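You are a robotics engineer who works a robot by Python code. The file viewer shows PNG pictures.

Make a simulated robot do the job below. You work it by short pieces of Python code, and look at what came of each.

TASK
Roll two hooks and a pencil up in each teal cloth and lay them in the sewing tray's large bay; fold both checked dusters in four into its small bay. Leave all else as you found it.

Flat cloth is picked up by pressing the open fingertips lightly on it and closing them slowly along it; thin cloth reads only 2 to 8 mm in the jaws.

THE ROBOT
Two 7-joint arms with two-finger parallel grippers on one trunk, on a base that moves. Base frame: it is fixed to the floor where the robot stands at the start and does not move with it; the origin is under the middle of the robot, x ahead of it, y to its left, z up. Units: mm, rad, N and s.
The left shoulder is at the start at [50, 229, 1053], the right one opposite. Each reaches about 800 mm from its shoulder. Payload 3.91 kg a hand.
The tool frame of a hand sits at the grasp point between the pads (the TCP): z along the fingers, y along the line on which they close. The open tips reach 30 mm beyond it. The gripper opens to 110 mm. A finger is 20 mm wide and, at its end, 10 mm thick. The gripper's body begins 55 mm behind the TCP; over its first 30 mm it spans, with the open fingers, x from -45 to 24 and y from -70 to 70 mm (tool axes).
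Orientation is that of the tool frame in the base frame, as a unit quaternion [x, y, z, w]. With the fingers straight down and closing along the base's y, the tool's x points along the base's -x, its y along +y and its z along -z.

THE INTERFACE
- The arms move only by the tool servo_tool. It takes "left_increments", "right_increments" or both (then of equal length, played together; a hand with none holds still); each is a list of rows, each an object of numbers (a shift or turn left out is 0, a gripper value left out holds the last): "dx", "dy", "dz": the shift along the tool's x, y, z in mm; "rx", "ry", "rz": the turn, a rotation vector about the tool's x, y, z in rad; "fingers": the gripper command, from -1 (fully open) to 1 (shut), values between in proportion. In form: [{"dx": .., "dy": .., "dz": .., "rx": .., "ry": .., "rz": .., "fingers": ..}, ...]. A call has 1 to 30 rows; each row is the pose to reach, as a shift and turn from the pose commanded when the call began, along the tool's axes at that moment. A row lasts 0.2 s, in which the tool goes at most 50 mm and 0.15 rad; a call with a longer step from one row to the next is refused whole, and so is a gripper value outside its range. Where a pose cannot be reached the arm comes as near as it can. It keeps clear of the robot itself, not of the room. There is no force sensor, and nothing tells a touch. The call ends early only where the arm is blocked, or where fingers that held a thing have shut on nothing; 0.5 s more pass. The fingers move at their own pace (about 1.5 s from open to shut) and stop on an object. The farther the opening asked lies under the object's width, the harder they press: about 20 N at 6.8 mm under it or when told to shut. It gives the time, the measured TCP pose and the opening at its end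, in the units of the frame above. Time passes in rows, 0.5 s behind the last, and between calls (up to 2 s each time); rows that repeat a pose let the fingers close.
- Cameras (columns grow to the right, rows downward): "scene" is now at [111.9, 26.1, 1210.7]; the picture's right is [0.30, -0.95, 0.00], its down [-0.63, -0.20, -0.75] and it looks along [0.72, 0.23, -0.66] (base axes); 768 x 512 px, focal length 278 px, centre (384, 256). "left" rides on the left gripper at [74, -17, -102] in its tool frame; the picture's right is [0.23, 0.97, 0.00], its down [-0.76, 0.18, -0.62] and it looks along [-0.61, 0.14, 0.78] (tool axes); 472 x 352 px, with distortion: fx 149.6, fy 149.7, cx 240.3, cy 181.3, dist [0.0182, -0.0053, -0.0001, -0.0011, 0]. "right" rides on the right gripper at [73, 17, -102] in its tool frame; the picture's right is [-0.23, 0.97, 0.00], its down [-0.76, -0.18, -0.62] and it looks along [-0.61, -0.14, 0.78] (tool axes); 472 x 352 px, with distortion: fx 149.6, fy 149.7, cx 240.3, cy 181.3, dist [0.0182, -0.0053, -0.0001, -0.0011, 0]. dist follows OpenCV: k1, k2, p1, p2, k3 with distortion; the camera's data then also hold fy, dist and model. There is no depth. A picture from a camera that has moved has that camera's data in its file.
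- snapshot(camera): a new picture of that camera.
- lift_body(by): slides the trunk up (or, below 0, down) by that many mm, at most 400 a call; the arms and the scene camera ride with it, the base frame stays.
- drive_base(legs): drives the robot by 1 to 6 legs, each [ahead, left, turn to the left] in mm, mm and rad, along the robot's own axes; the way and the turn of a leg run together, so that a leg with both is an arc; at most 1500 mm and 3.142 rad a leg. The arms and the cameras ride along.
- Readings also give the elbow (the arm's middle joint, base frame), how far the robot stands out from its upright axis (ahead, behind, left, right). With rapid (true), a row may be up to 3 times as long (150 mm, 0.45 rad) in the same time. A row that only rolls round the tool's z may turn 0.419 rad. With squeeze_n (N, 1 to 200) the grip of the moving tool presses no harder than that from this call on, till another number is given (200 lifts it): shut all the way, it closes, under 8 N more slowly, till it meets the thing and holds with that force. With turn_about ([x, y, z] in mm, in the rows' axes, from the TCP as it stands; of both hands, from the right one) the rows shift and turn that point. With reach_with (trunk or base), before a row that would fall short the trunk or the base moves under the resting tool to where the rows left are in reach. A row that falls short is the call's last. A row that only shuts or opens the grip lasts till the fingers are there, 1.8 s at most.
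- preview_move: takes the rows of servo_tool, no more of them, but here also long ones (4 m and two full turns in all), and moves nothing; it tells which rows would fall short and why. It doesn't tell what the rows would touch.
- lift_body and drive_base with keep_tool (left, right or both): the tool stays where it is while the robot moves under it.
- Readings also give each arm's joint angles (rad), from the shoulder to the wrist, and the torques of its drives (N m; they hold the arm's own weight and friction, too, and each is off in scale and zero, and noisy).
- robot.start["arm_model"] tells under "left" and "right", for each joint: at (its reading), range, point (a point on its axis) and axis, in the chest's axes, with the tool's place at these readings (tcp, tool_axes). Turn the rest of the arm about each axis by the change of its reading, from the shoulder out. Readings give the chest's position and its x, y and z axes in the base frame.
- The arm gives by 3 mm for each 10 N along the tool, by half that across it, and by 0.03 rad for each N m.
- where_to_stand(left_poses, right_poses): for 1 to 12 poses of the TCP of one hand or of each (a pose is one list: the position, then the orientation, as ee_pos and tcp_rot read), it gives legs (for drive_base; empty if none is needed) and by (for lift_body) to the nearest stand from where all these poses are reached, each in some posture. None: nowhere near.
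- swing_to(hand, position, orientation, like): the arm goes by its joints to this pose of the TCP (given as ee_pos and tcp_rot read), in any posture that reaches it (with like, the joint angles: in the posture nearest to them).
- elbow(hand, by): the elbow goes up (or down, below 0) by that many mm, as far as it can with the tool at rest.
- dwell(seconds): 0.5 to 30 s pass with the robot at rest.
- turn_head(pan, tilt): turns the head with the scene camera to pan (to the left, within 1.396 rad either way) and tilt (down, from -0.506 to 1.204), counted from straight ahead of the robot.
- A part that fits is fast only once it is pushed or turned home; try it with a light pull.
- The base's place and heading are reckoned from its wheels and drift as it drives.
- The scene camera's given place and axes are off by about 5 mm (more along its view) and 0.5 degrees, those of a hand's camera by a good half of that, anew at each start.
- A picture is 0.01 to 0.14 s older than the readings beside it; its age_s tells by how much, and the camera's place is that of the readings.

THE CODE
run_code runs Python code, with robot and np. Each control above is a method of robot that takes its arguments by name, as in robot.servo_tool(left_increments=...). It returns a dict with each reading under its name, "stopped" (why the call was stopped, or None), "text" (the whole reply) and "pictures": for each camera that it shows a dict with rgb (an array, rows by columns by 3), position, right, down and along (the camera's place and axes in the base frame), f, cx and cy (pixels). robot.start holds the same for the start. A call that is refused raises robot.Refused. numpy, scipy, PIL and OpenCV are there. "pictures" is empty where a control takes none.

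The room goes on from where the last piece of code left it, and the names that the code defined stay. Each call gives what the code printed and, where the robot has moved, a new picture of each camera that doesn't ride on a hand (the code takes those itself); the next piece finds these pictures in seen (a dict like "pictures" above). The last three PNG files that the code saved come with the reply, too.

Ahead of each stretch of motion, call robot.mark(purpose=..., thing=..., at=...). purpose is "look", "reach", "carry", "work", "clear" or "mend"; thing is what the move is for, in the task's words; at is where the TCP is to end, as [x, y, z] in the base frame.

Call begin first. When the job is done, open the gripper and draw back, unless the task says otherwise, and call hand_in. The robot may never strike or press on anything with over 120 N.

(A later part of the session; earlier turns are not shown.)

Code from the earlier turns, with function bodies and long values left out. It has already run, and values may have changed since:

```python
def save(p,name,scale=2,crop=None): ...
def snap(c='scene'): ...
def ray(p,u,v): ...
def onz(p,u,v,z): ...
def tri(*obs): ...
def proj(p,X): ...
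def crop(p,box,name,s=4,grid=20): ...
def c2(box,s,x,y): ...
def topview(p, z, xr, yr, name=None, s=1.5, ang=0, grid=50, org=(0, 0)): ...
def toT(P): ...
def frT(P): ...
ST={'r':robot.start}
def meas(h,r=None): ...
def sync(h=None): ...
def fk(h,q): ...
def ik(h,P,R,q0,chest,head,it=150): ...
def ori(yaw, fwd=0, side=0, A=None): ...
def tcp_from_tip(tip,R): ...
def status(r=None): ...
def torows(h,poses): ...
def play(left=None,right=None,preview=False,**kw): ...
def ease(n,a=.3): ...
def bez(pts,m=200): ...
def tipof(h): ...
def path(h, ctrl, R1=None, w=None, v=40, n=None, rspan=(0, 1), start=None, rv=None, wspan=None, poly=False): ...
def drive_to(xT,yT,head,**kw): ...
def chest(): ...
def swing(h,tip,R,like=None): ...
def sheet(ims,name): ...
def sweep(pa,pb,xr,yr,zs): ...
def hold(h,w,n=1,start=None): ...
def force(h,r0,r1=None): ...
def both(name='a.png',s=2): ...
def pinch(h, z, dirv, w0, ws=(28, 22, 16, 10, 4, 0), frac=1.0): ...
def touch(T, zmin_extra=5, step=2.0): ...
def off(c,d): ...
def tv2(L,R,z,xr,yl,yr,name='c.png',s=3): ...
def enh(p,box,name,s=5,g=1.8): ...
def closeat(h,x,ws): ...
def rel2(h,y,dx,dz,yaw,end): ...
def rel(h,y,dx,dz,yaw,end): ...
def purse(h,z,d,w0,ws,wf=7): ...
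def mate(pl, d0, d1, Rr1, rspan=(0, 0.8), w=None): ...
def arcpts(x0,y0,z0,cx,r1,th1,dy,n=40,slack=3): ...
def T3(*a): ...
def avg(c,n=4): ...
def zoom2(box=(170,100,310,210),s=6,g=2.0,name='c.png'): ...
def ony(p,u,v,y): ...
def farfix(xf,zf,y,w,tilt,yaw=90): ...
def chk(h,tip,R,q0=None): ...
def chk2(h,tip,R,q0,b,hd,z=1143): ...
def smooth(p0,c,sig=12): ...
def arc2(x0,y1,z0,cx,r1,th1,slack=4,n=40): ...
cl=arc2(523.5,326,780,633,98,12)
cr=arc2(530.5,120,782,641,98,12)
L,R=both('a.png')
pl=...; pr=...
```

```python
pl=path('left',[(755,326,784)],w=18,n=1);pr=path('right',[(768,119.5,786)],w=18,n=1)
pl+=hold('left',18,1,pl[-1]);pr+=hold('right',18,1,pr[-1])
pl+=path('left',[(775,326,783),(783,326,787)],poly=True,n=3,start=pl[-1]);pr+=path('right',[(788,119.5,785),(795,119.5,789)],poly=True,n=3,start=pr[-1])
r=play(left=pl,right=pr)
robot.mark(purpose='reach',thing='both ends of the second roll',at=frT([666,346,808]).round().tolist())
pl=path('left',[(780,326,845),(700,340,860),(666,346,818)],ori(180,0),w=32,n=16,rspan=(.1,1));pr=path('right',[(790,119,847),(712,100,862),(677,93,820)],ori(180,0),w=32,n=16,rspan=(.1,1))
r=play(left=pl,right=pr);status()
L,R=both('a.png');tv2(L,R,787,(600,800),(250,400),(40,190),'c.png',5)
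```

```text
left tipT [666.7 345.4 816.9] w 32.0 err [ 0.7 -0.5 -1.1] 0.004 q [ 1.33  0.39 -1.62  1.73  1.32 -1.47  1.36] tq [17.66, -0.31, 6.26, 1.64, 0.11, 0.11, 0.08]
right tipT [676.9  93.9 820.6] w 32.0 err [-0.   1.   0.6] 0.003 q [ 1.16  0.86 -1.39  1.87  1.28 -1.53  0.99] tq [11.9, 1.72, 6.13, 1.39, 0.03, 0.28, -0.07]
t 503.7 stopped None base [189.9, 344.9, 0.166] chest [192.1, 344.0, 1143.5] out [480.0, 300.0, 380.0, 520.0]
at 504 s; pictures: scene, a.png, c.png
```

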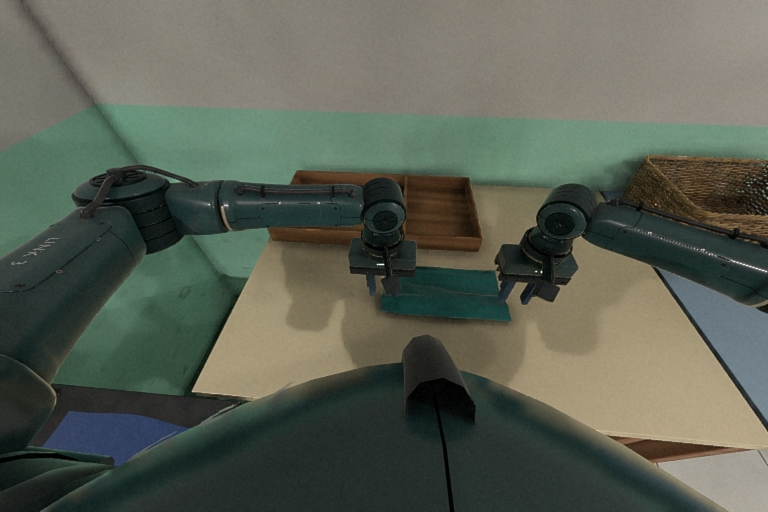

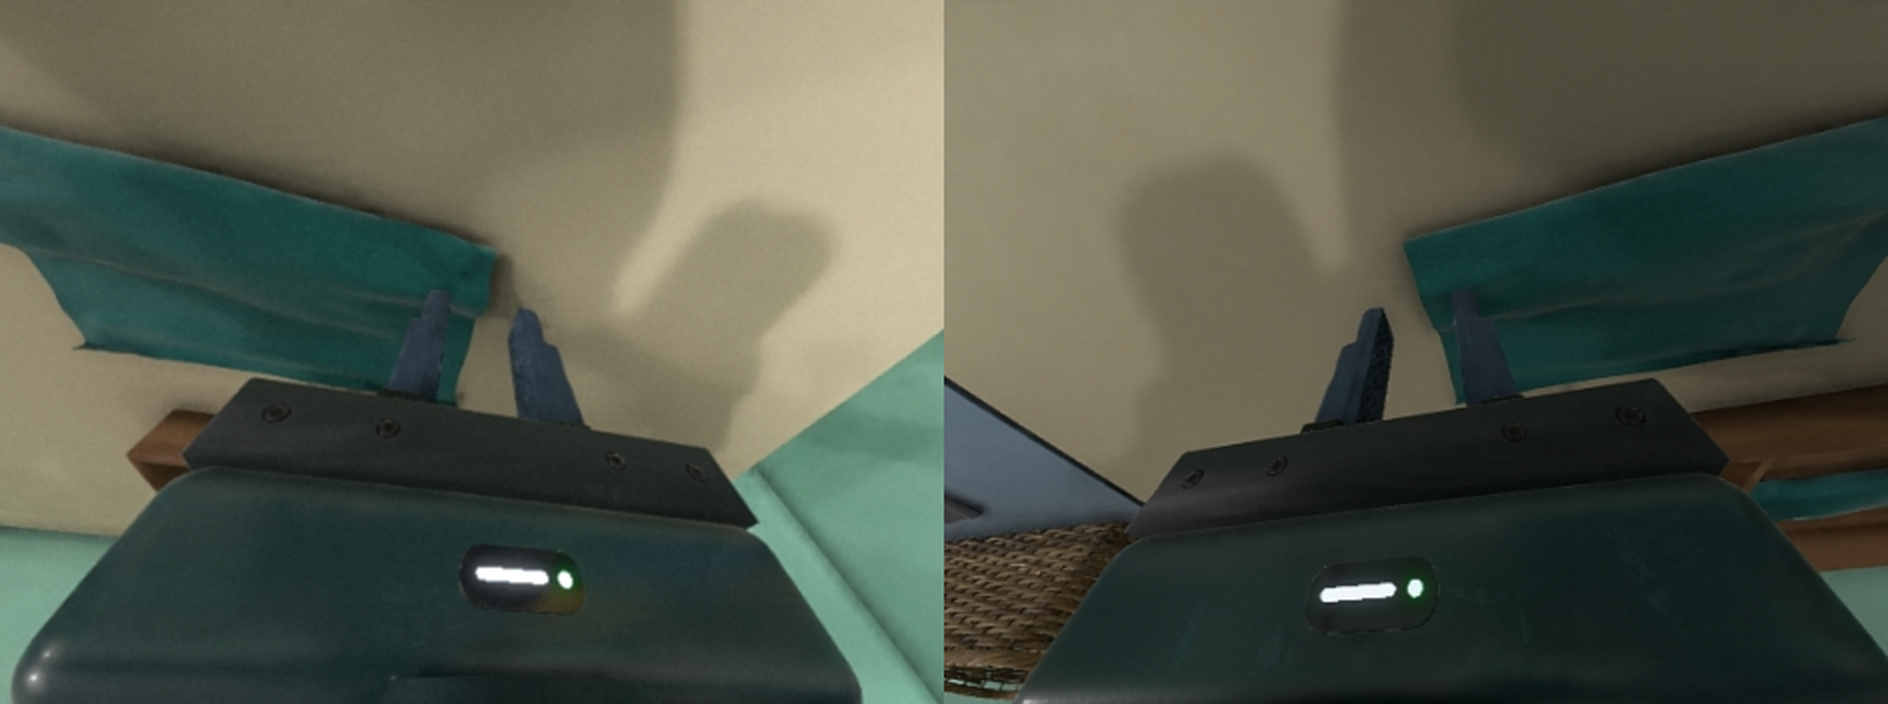

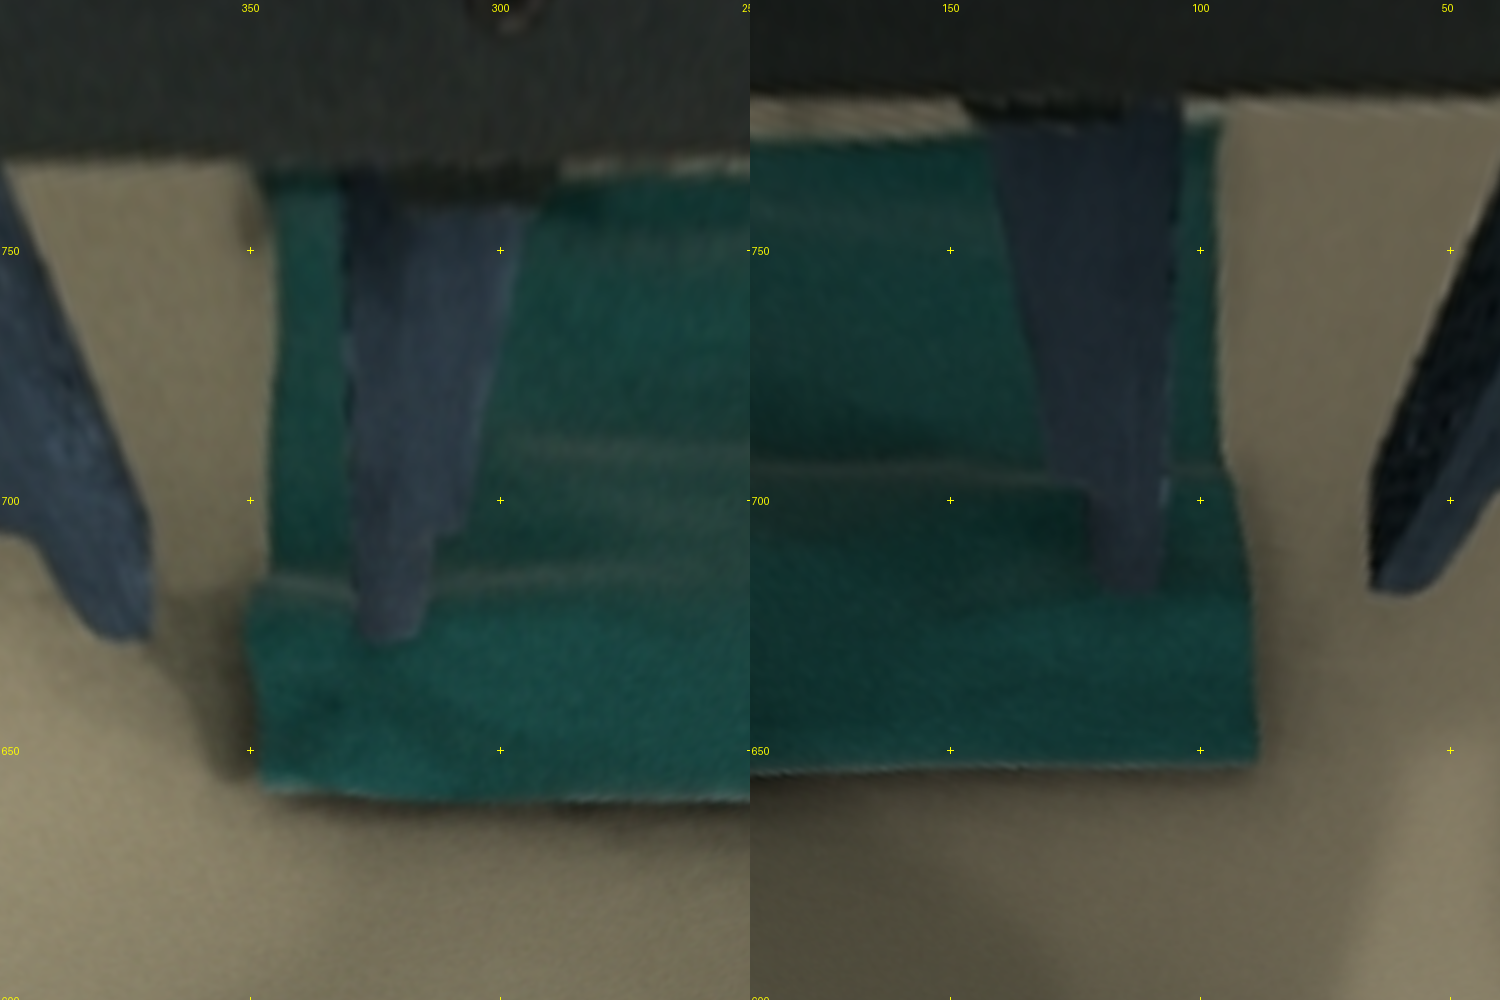

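```python
r0=ST['r'];r=play(left=path('left',[(662,345,800),(662,345,779)],ori(180,0,-4.5),n=4),right=path('right',[(675,94.5,802),(675,94.5,781.2)],ori(180,0,4.5),n=4));status();print(force('left',r0),force('right',r0))
L,R=zoom2((175,100,305,200),7,2.2)
```

```text
left tipT [662.5 345.2 780.9] w 32.0 err [0.3 0.1 1.9] 0.008 q [ 1.24  0.44 -1.63  1.73  1.25 -1.35  1.34] tq [14.52, -0.74, 4.62, 1.73, -0.02, 0.35, 0.07]
right tipT [674.6  94.6 783.1] w 32.0 err [-0.6  0.1  1.9] 0.005 q [ 1.07  0.88 -1.39  1.84  1.25 -1.39  0.93] tq [9.11, 2.07, 4.93, 1.22, -0.07, 0.63, -0.03]
t 504.9 stopped None base [189.9, 344.9, 0.166] chest [191.4, 343.7, 1143.7] out [470.0, 300.0, 400.0, 520.0]
[ 0.5 -1.7 -7.1] [ 1.2  1.3 -6.1]
at 505 s; pictures: scene, c.png
```

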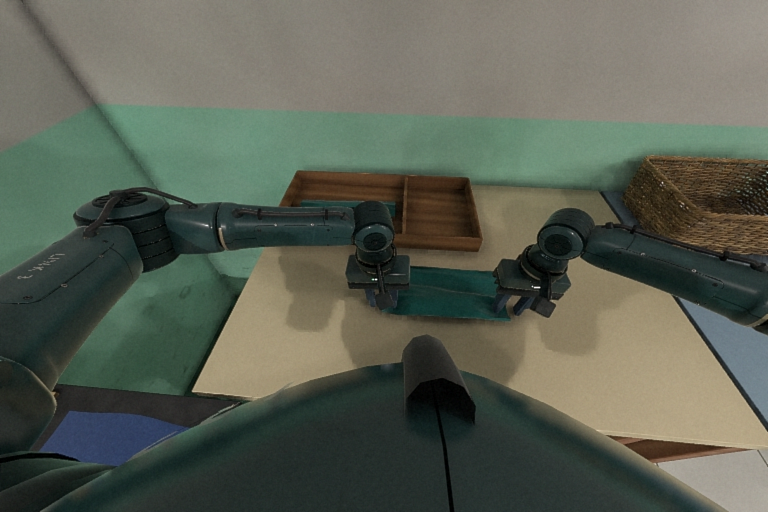

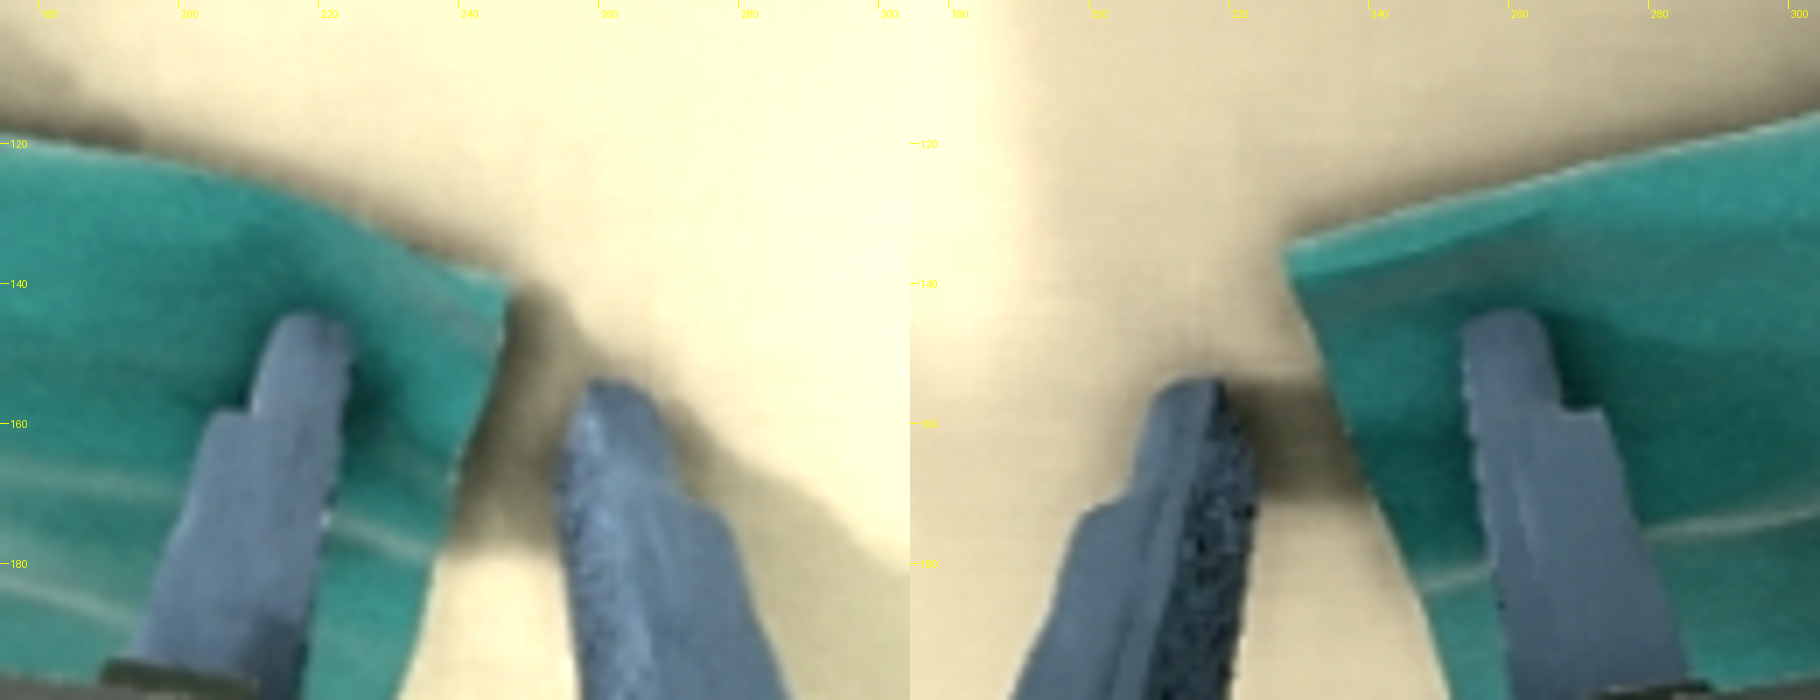

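```python
r=play(left=pinch('left',778.8,(0,-1,0),32,ws=(26,21,16,11,6,0,0)),right=pinch('right',781.0,(0,1,0),32,ws=(26,21,16,11,6,0,0)));status()
L,R=zoom2((195,110,285,200),10,2.2)
S=avg('scene');enh(S,(360,260,540,340),'s.png',8,1.8)
```

```text
left tipT [663.1 330.5 780.9] w 7.0 err [1.  0.1 2.1] 0.003 q [ 1.24  0.39 -1.62  1.7   1.26 -1.36  1.34] tq [14.09, -1.28, 4.1, 1.86, 0.06, 0.32, 0.1]
right tipT [674.9 108.9 783.2] w 7.0 err [-0.2 -0.1  2.2] 0.004 q [ 1.07  0.85 -1.39  1.83  1.25 -1.4   0.97] tq [9.85, 0.67, 4.68, 2.01, 0.05, 0.45, 0.01]
t 506.8 stopped None base [189.9, 344.9, 0.166] chest [191.5, 343.8, 1143.4] out [470.0, 300.0, 380.0, 520.0]
at 509 s; pictures: scene, c.png, s.png
```

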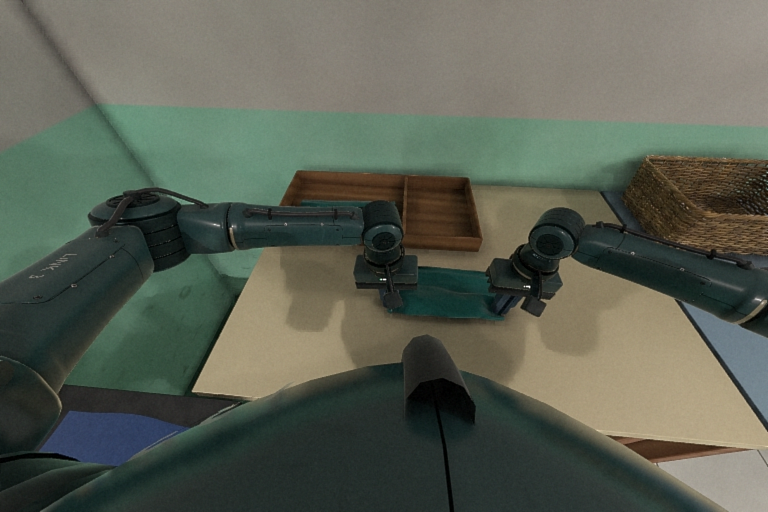

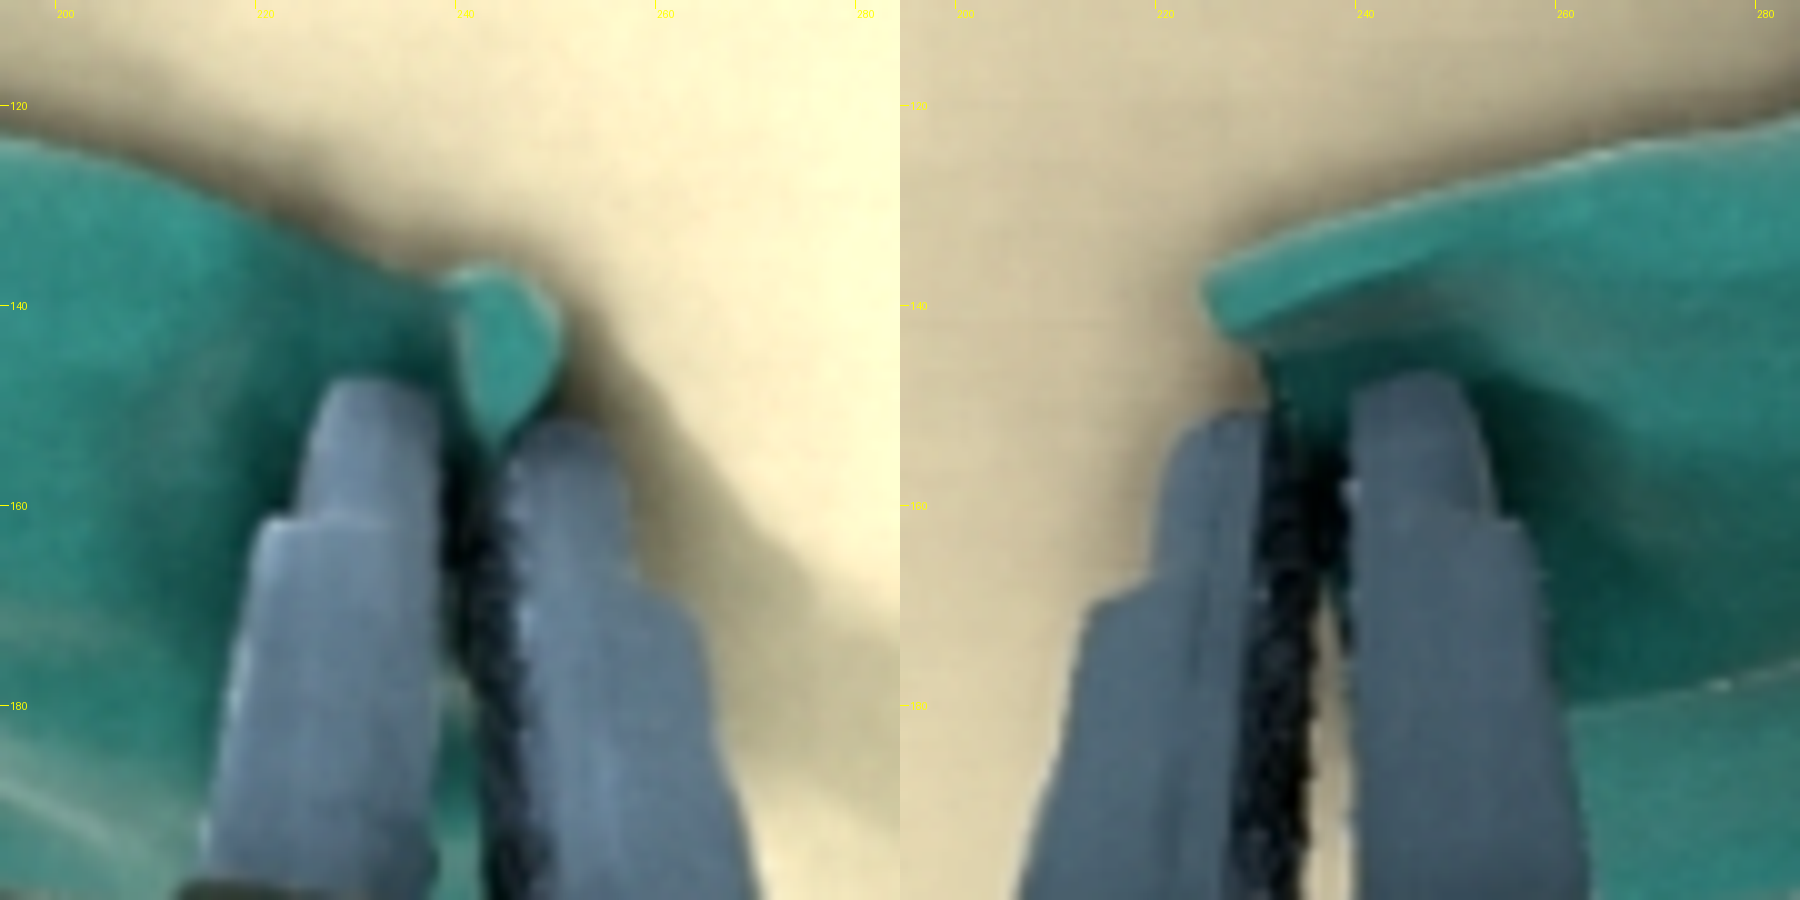

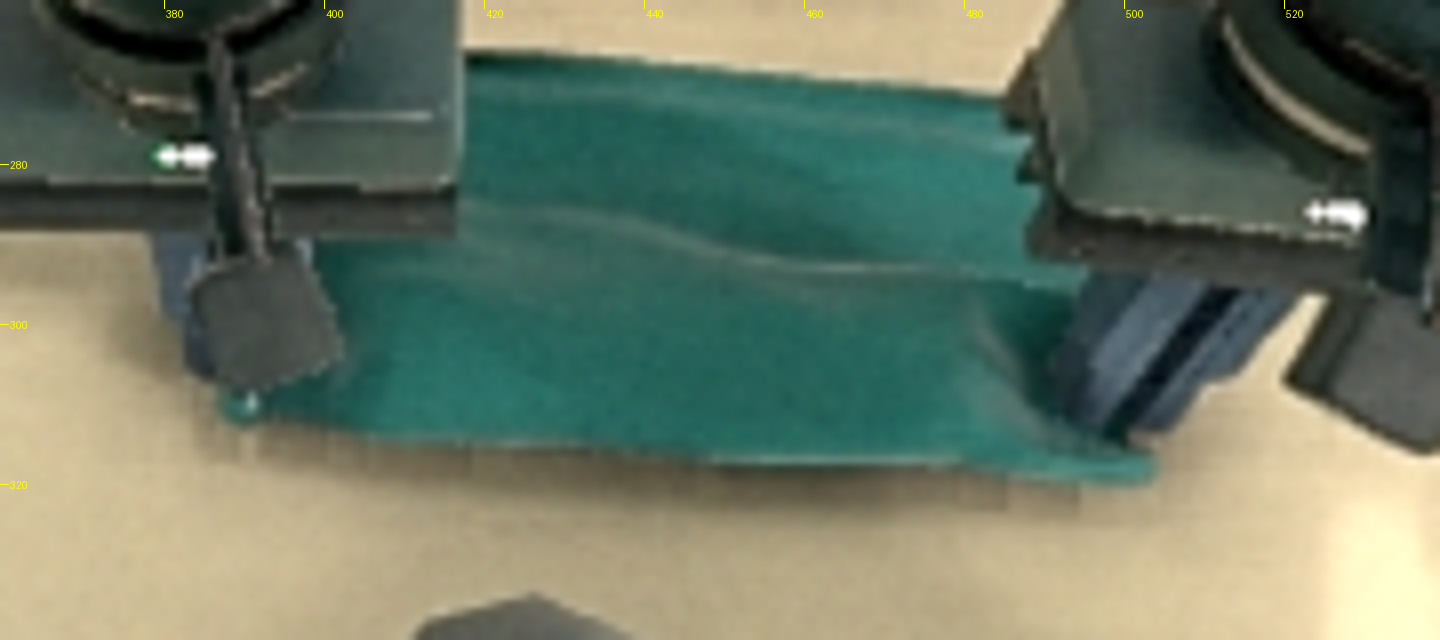

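```python
robot.mark(purpose='carry',thing='second roll to the large bay of the sewing tray',at=frT([860,585,825]).round().tolist())
r=play(left=path('left',[(663,328,801)],n=4),right=path('right',[(674,111.5,803)],n=4));status()
L,R=zoom2((180,100,300,200),7,2.2)
S=avg('scene');enh(S,(360,260,540,340),'s.png',8,1.8)
```

```text
left tipT [663.5 327.8 800.6] w 2.5 err [ 0.6 -0.2 -0.4] 0.003 q [ 1.26  0.39 -1.6   1.72  1.29 -1.4   1.35] tq [17.33, -1.41, 6.28, 2.15, 0.06, 0.15, 0.13]
right tipT [673.6 112.1 803.3] w 1.8 err [-0.4  0.5  0.3] 0.002 q [ 1.12  0.85 -1.39  1.87  1.28 -1.43  0.99] tq [12.18, 1.0, 6.2, 1.55, 0.1, 0.35, -0.01]
t 510.0 stopped None base [189.9, 344.9, 0.166] chest [192.1, 344.0, 1143.9] out [470.0, 300.0, 380.0, 520.0]
at 510 s; pictures: scene, c.png, s.png
```

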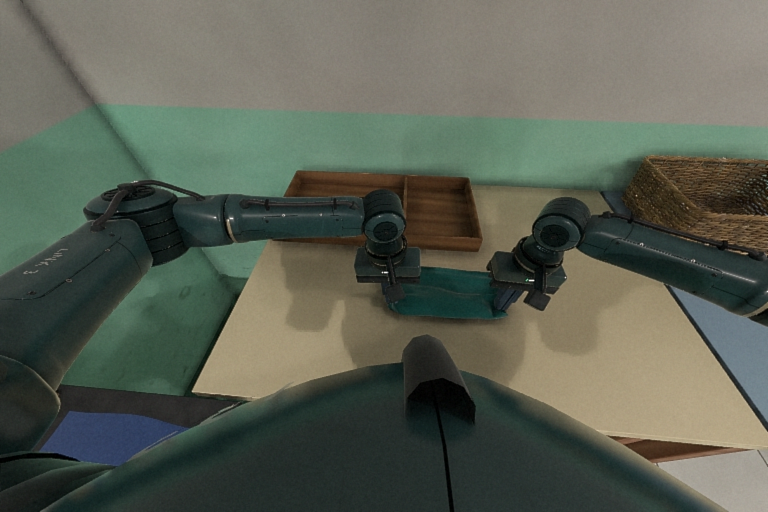

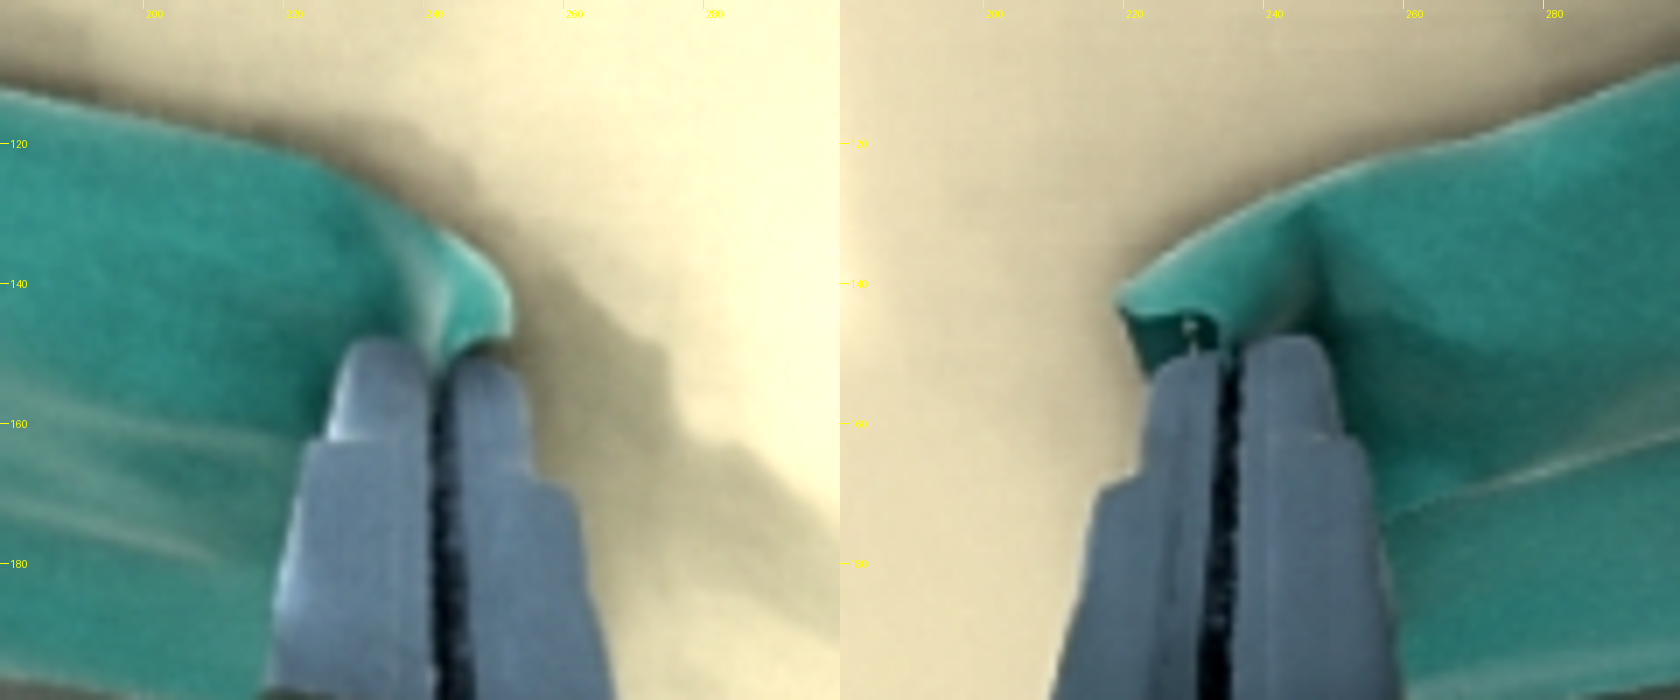

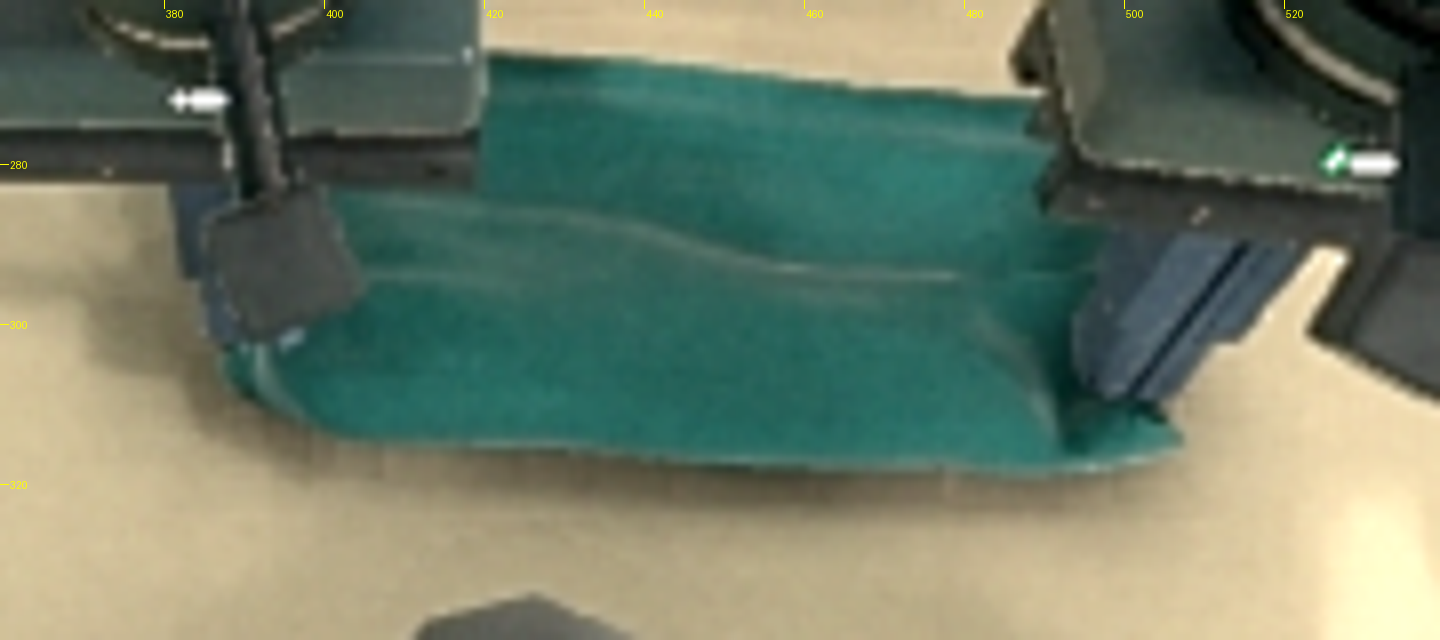

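```python
robot.mark(purpose='mend',thing='both ends of the second roll: grip anew across the far fold',at=frT([680,330,810]).round().tolist())
pl=path('left',[(663,332,785)],n=3);pr=path('right',[(674,107,787)],n=3)
pl+=path('left',[(663,339,784)],w=18,n=1,start=pl[-1]);pr+=path('right',[(674,100,786)],w=18,n=1,start=pr[-1])
pl+=hold('left',18,1,pl[-1]);pr+=hold('right',18,1,pr[-1])
pl+=path('left',[(663,356,783.5),(663,364,787)],poly=True,n=3,start=pl[-1]);pr+=path('right',[(674,83,785.5),(674,75,789)],poly=True,n=3,start=pr[-1])
pl+=path('left',[(663,366,835),(676,340,845),(678,330,818)],ori(90,-2),w=38,n=15,rspan=(.12,1),start=pl[-1]);pr+=path('right',[(674,73,837),(690,100,847),(694,110,820)],ori(-90,-2),w=38,n=15,rspan=(.12,1),start=pr[-1])
r=play(left=pl,right=pr);status()
L,R=zoom2((160,90,320,210),6,2.2,'a.png');tv2(L,R,787,(610,790),(250,380),(60,190),'c.png',5)
```

```text
Traceback (most recent call last):
  File "code192", line 8, in <module>
    r=play(left=pl,right=pr);status()
  File "code9", line 56, in play
    r=robot.servo_tool(**{h+'_increments':torows(h,v[i:i+30]) for h,v in P.items()},**kw);ST['r']=r
Refused: row 13 steps farther than a row can; nothing moved
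at 510 s; pictures: scene
```

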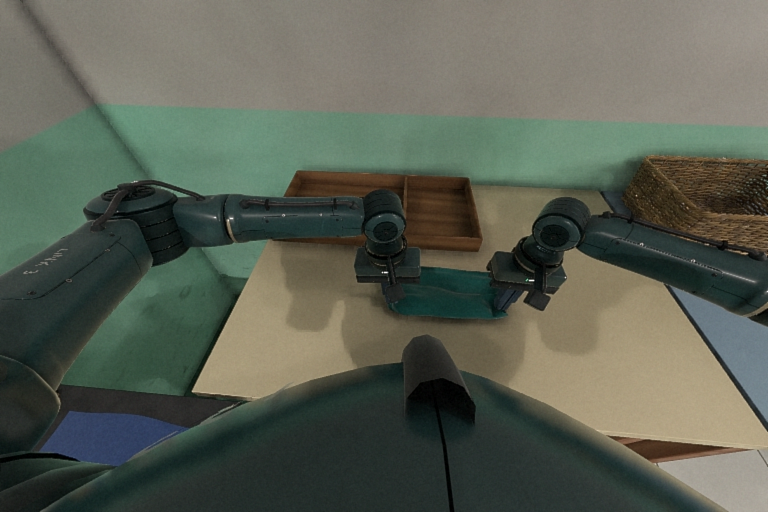

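```python
pl=pl[:8];pr=pr[:8]
pl+=path('left',[(663,366,835),(676,340,845),(678,330,818)],ori(90,-2),w=38,n=17,rspan=(.12,1),start=pl[-1]);pr+=path('right',[(674,73,837),(690,100,847),(694,110,820)],ori(-90,-2),w=38,n=17,rspan=(.12,1),start=pr[-1])
r=play(left=pl,right=pr);status()
L,R=zoom2((160,90,320,210),6,2.2,'a.png');tv2(L,R,787,(610,790),(250,380),(60,190),'c.png',5)
```

```text
left tipT [678.4 330.5 817.1] w 38.5 err [ 0.5  0.5 -0.9] 0.003 q [ 1.38  0.32 -1.67  1.62  1.41 -1.43 -0.26] tq [18.13, -1.35, 6.16, 1.49, 0.0, 0.09, 0.07]
right tipT [694.  110.6 819.8] w 37.8 err [-0.   0.6 -0.2] 0.002 q [ 1.25  0.77 -1.48  1.76  1.35 -1.5  -0.59] tq [12.37, 0.42, 6.42, 1.45, -0.11, 0.33, -0.03]
t 515.3 stopped None base [189.9, 344.9, 0.166] chest [192.2, 344.0, 1144.3] out [500.0, 300.0, 370.0, 500.0]
at 515 s; pictures: scene, a.png, c.png
```

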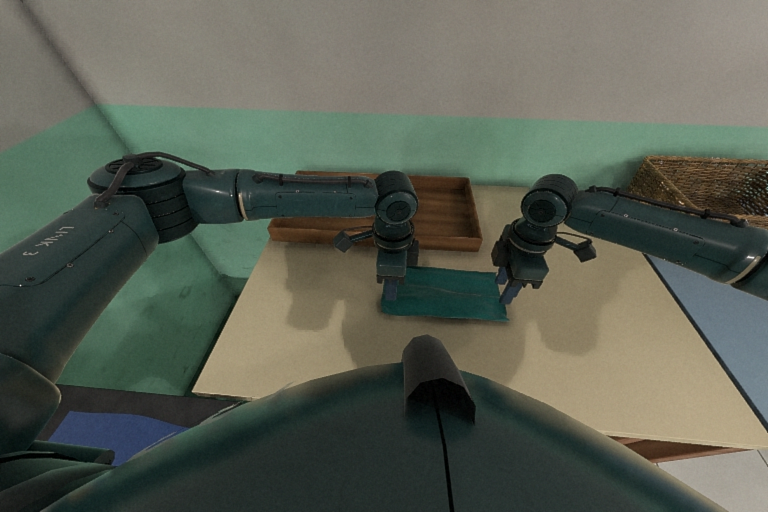

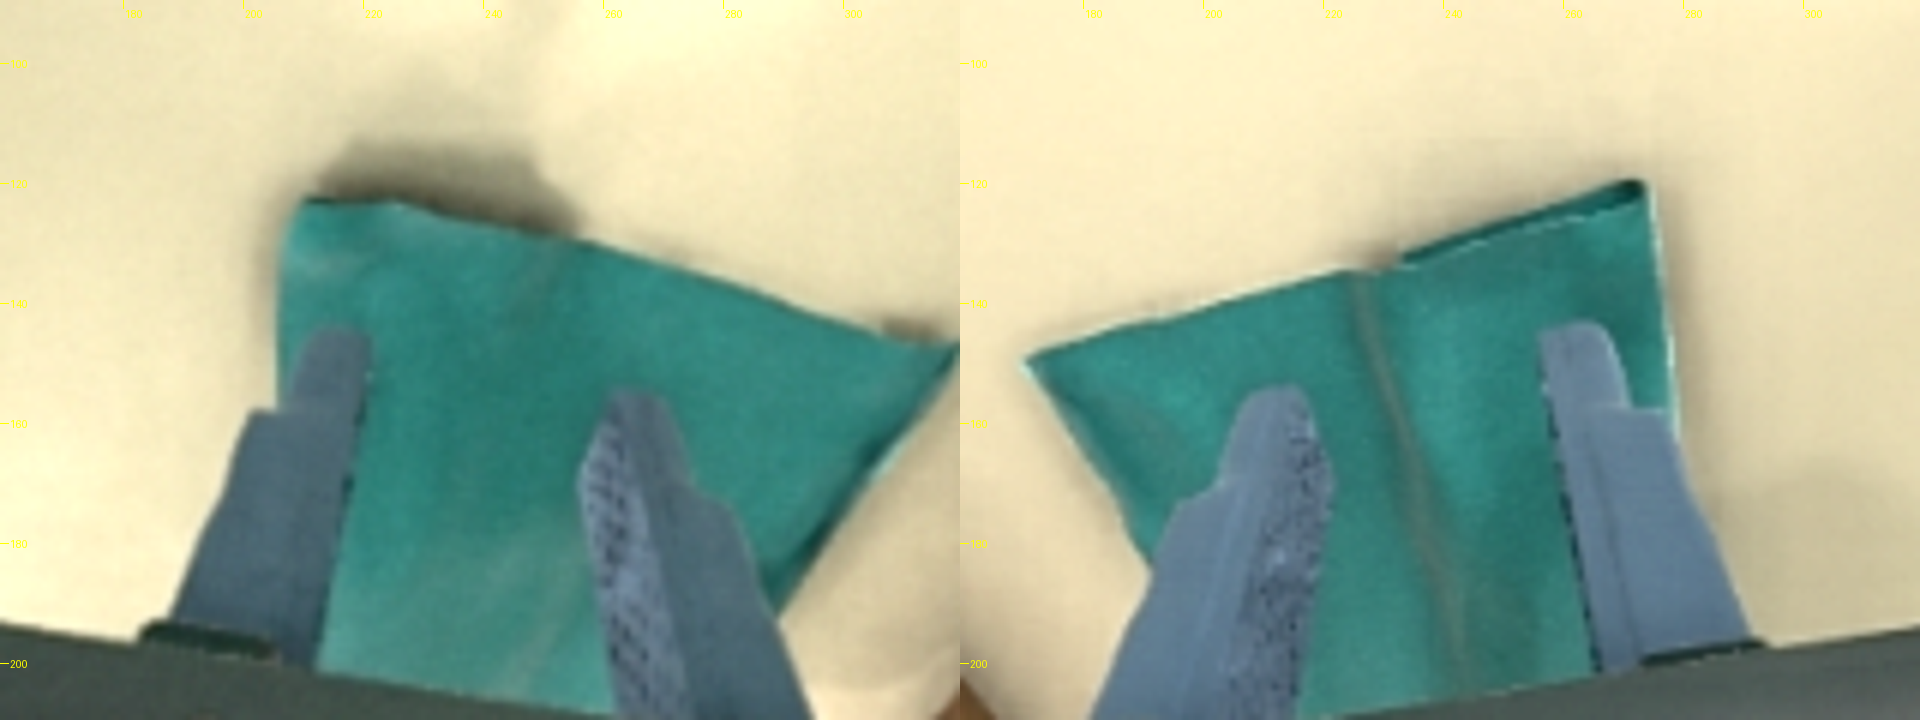

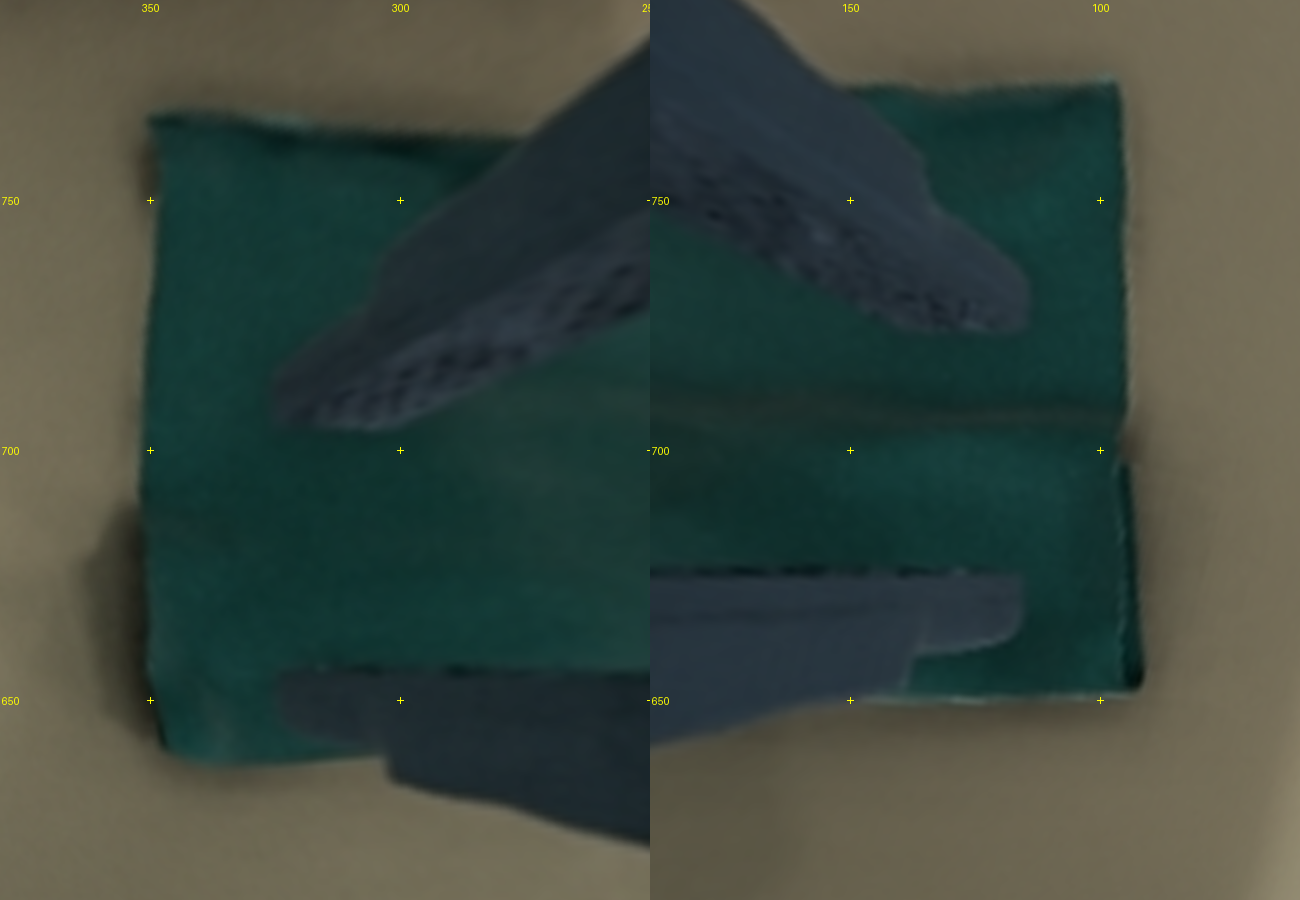

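```python
r0=ST['r'];r=play(left=path('left',[(675,330,800),(675,330,778.4)],n=4),right=path('right',[(690.5,113,802),(690.5,113,780.6)],n=4));status();print(force('left',r0),force('right',r0))
L,R=zoom2((175,100,305,200),7,2.2)
def nearfix(xn,zn,y,w,tilt,yaw):
    R=ori(yaw,tilt);a=np.radians(tilt);t=np.array([xn+w/2*np.cos(a),y,zn+w/2*np.sin(a)]);return (tcp_from_tip(frT(t),R),R)
```

```text
left tipT [675.1 329.6 780.6] w 38.2 err [ 0.1 -0.4  2.2] 0.001 q [ 1.33  0.31 -1.72  1.58  1.37 -1.36 -0.26] tq [15.86, -1.08, 4.08, 1.42, 0.0, 0.04, 0.15]
right tipT [690.7 113.7 783.6] w 37.5 err [0.1 0.6 3. ] 0.006 q [ 1.19  0.75 -1.51  1.73  1.29 -1.43 -0.58] tq [9.35, 0.65, 4.01, 1.78, 0.1, 0.49, 0.13]
t 516.5 stopped None base [189.9, 344.9, 0.166] chest [191.1, 343.9, 1143.2] out [500.0, 300.0, 360.0, 490.0]
[-0.4  0.2 -6.2] [-0.8  1.  -7.4]
at 517 s; pictures: scene, c.png
```

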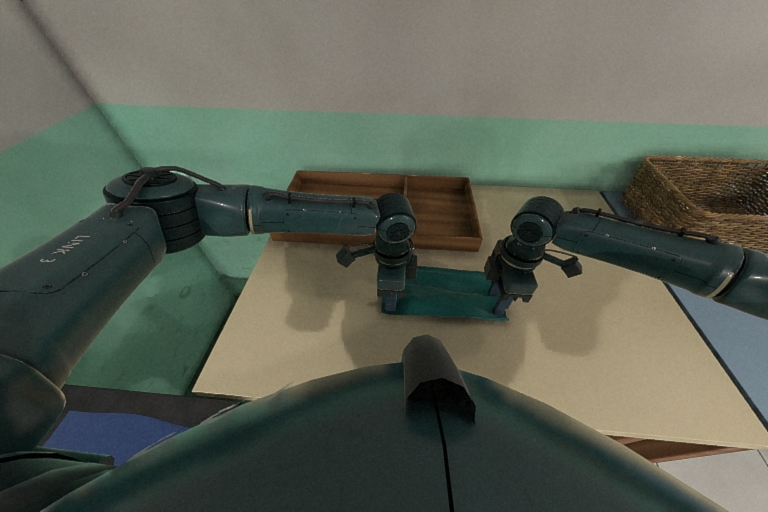

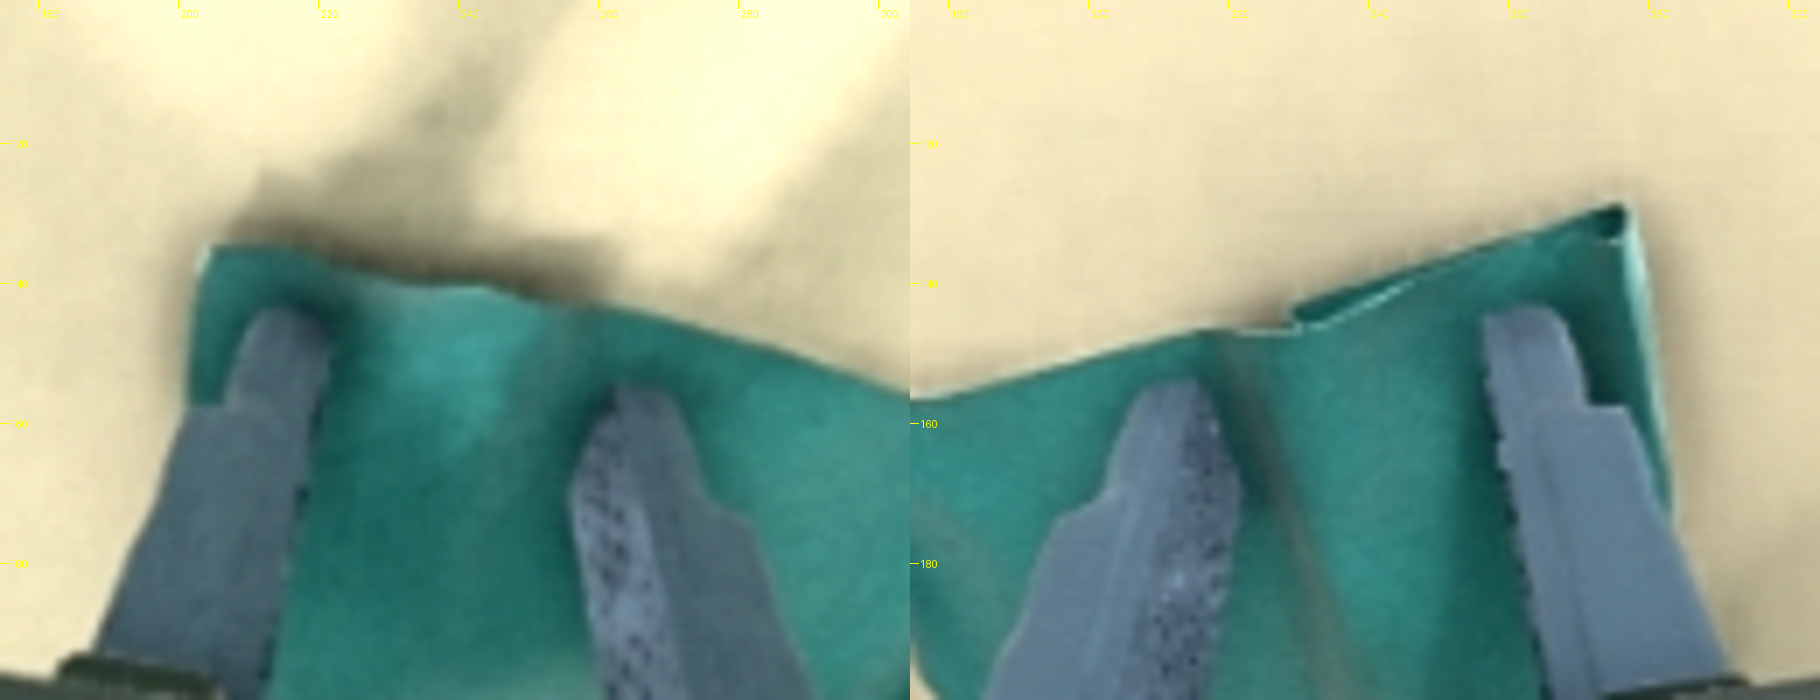

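```python
seq=((32,-2.3),(26,-3),(21,-3.7),(16,-4.5),(11,-5),(6,-5),(0,-5),(0,-5))
pl=[nearfix(656,779.0,330,max(w,4),t,90)+(w,) for w,t in seq];pr=[nearfix(671.7,781.8,113,max(w,4),t,-90)+(w,) for w,t in seq]
r=play(left=pl,right=pr);status()
L,R=zoom2((195,110,285,190),10,2.2)
S=avg('scene');enh(S,(360,260,540,340),'s.png',8,1.8)
```

```text
left tipT [659.9 329.5 781.1] w 8.0 err [ 1.7 -0.4  2.3] 0.005 q [ 1.32  0.31 -1.72  1.6   1.41 -1.38 -0.25] tq [14.24, -0.15, 3.79, 2.14, 0.21, -0.28, 0.11]
right tipT [674.  114.  783.5] w 3.5 err [0.1 1.  1.9] 0.005 q [ 1.18  0.76 -1.51  1.75  1.32 -1.46 -0.58] tq [10.15, 1.76, 4.1, 1.4, 0.01, 0.06, 0.1]
t 518.2 stopped None base [189.9, 344.9, 0.166] chest [191.4, 344.0, 1142.9] out [490.0, 300.0, 370.0, 490.0]
at 519 s; pictures: scene, c.png, s.png
```

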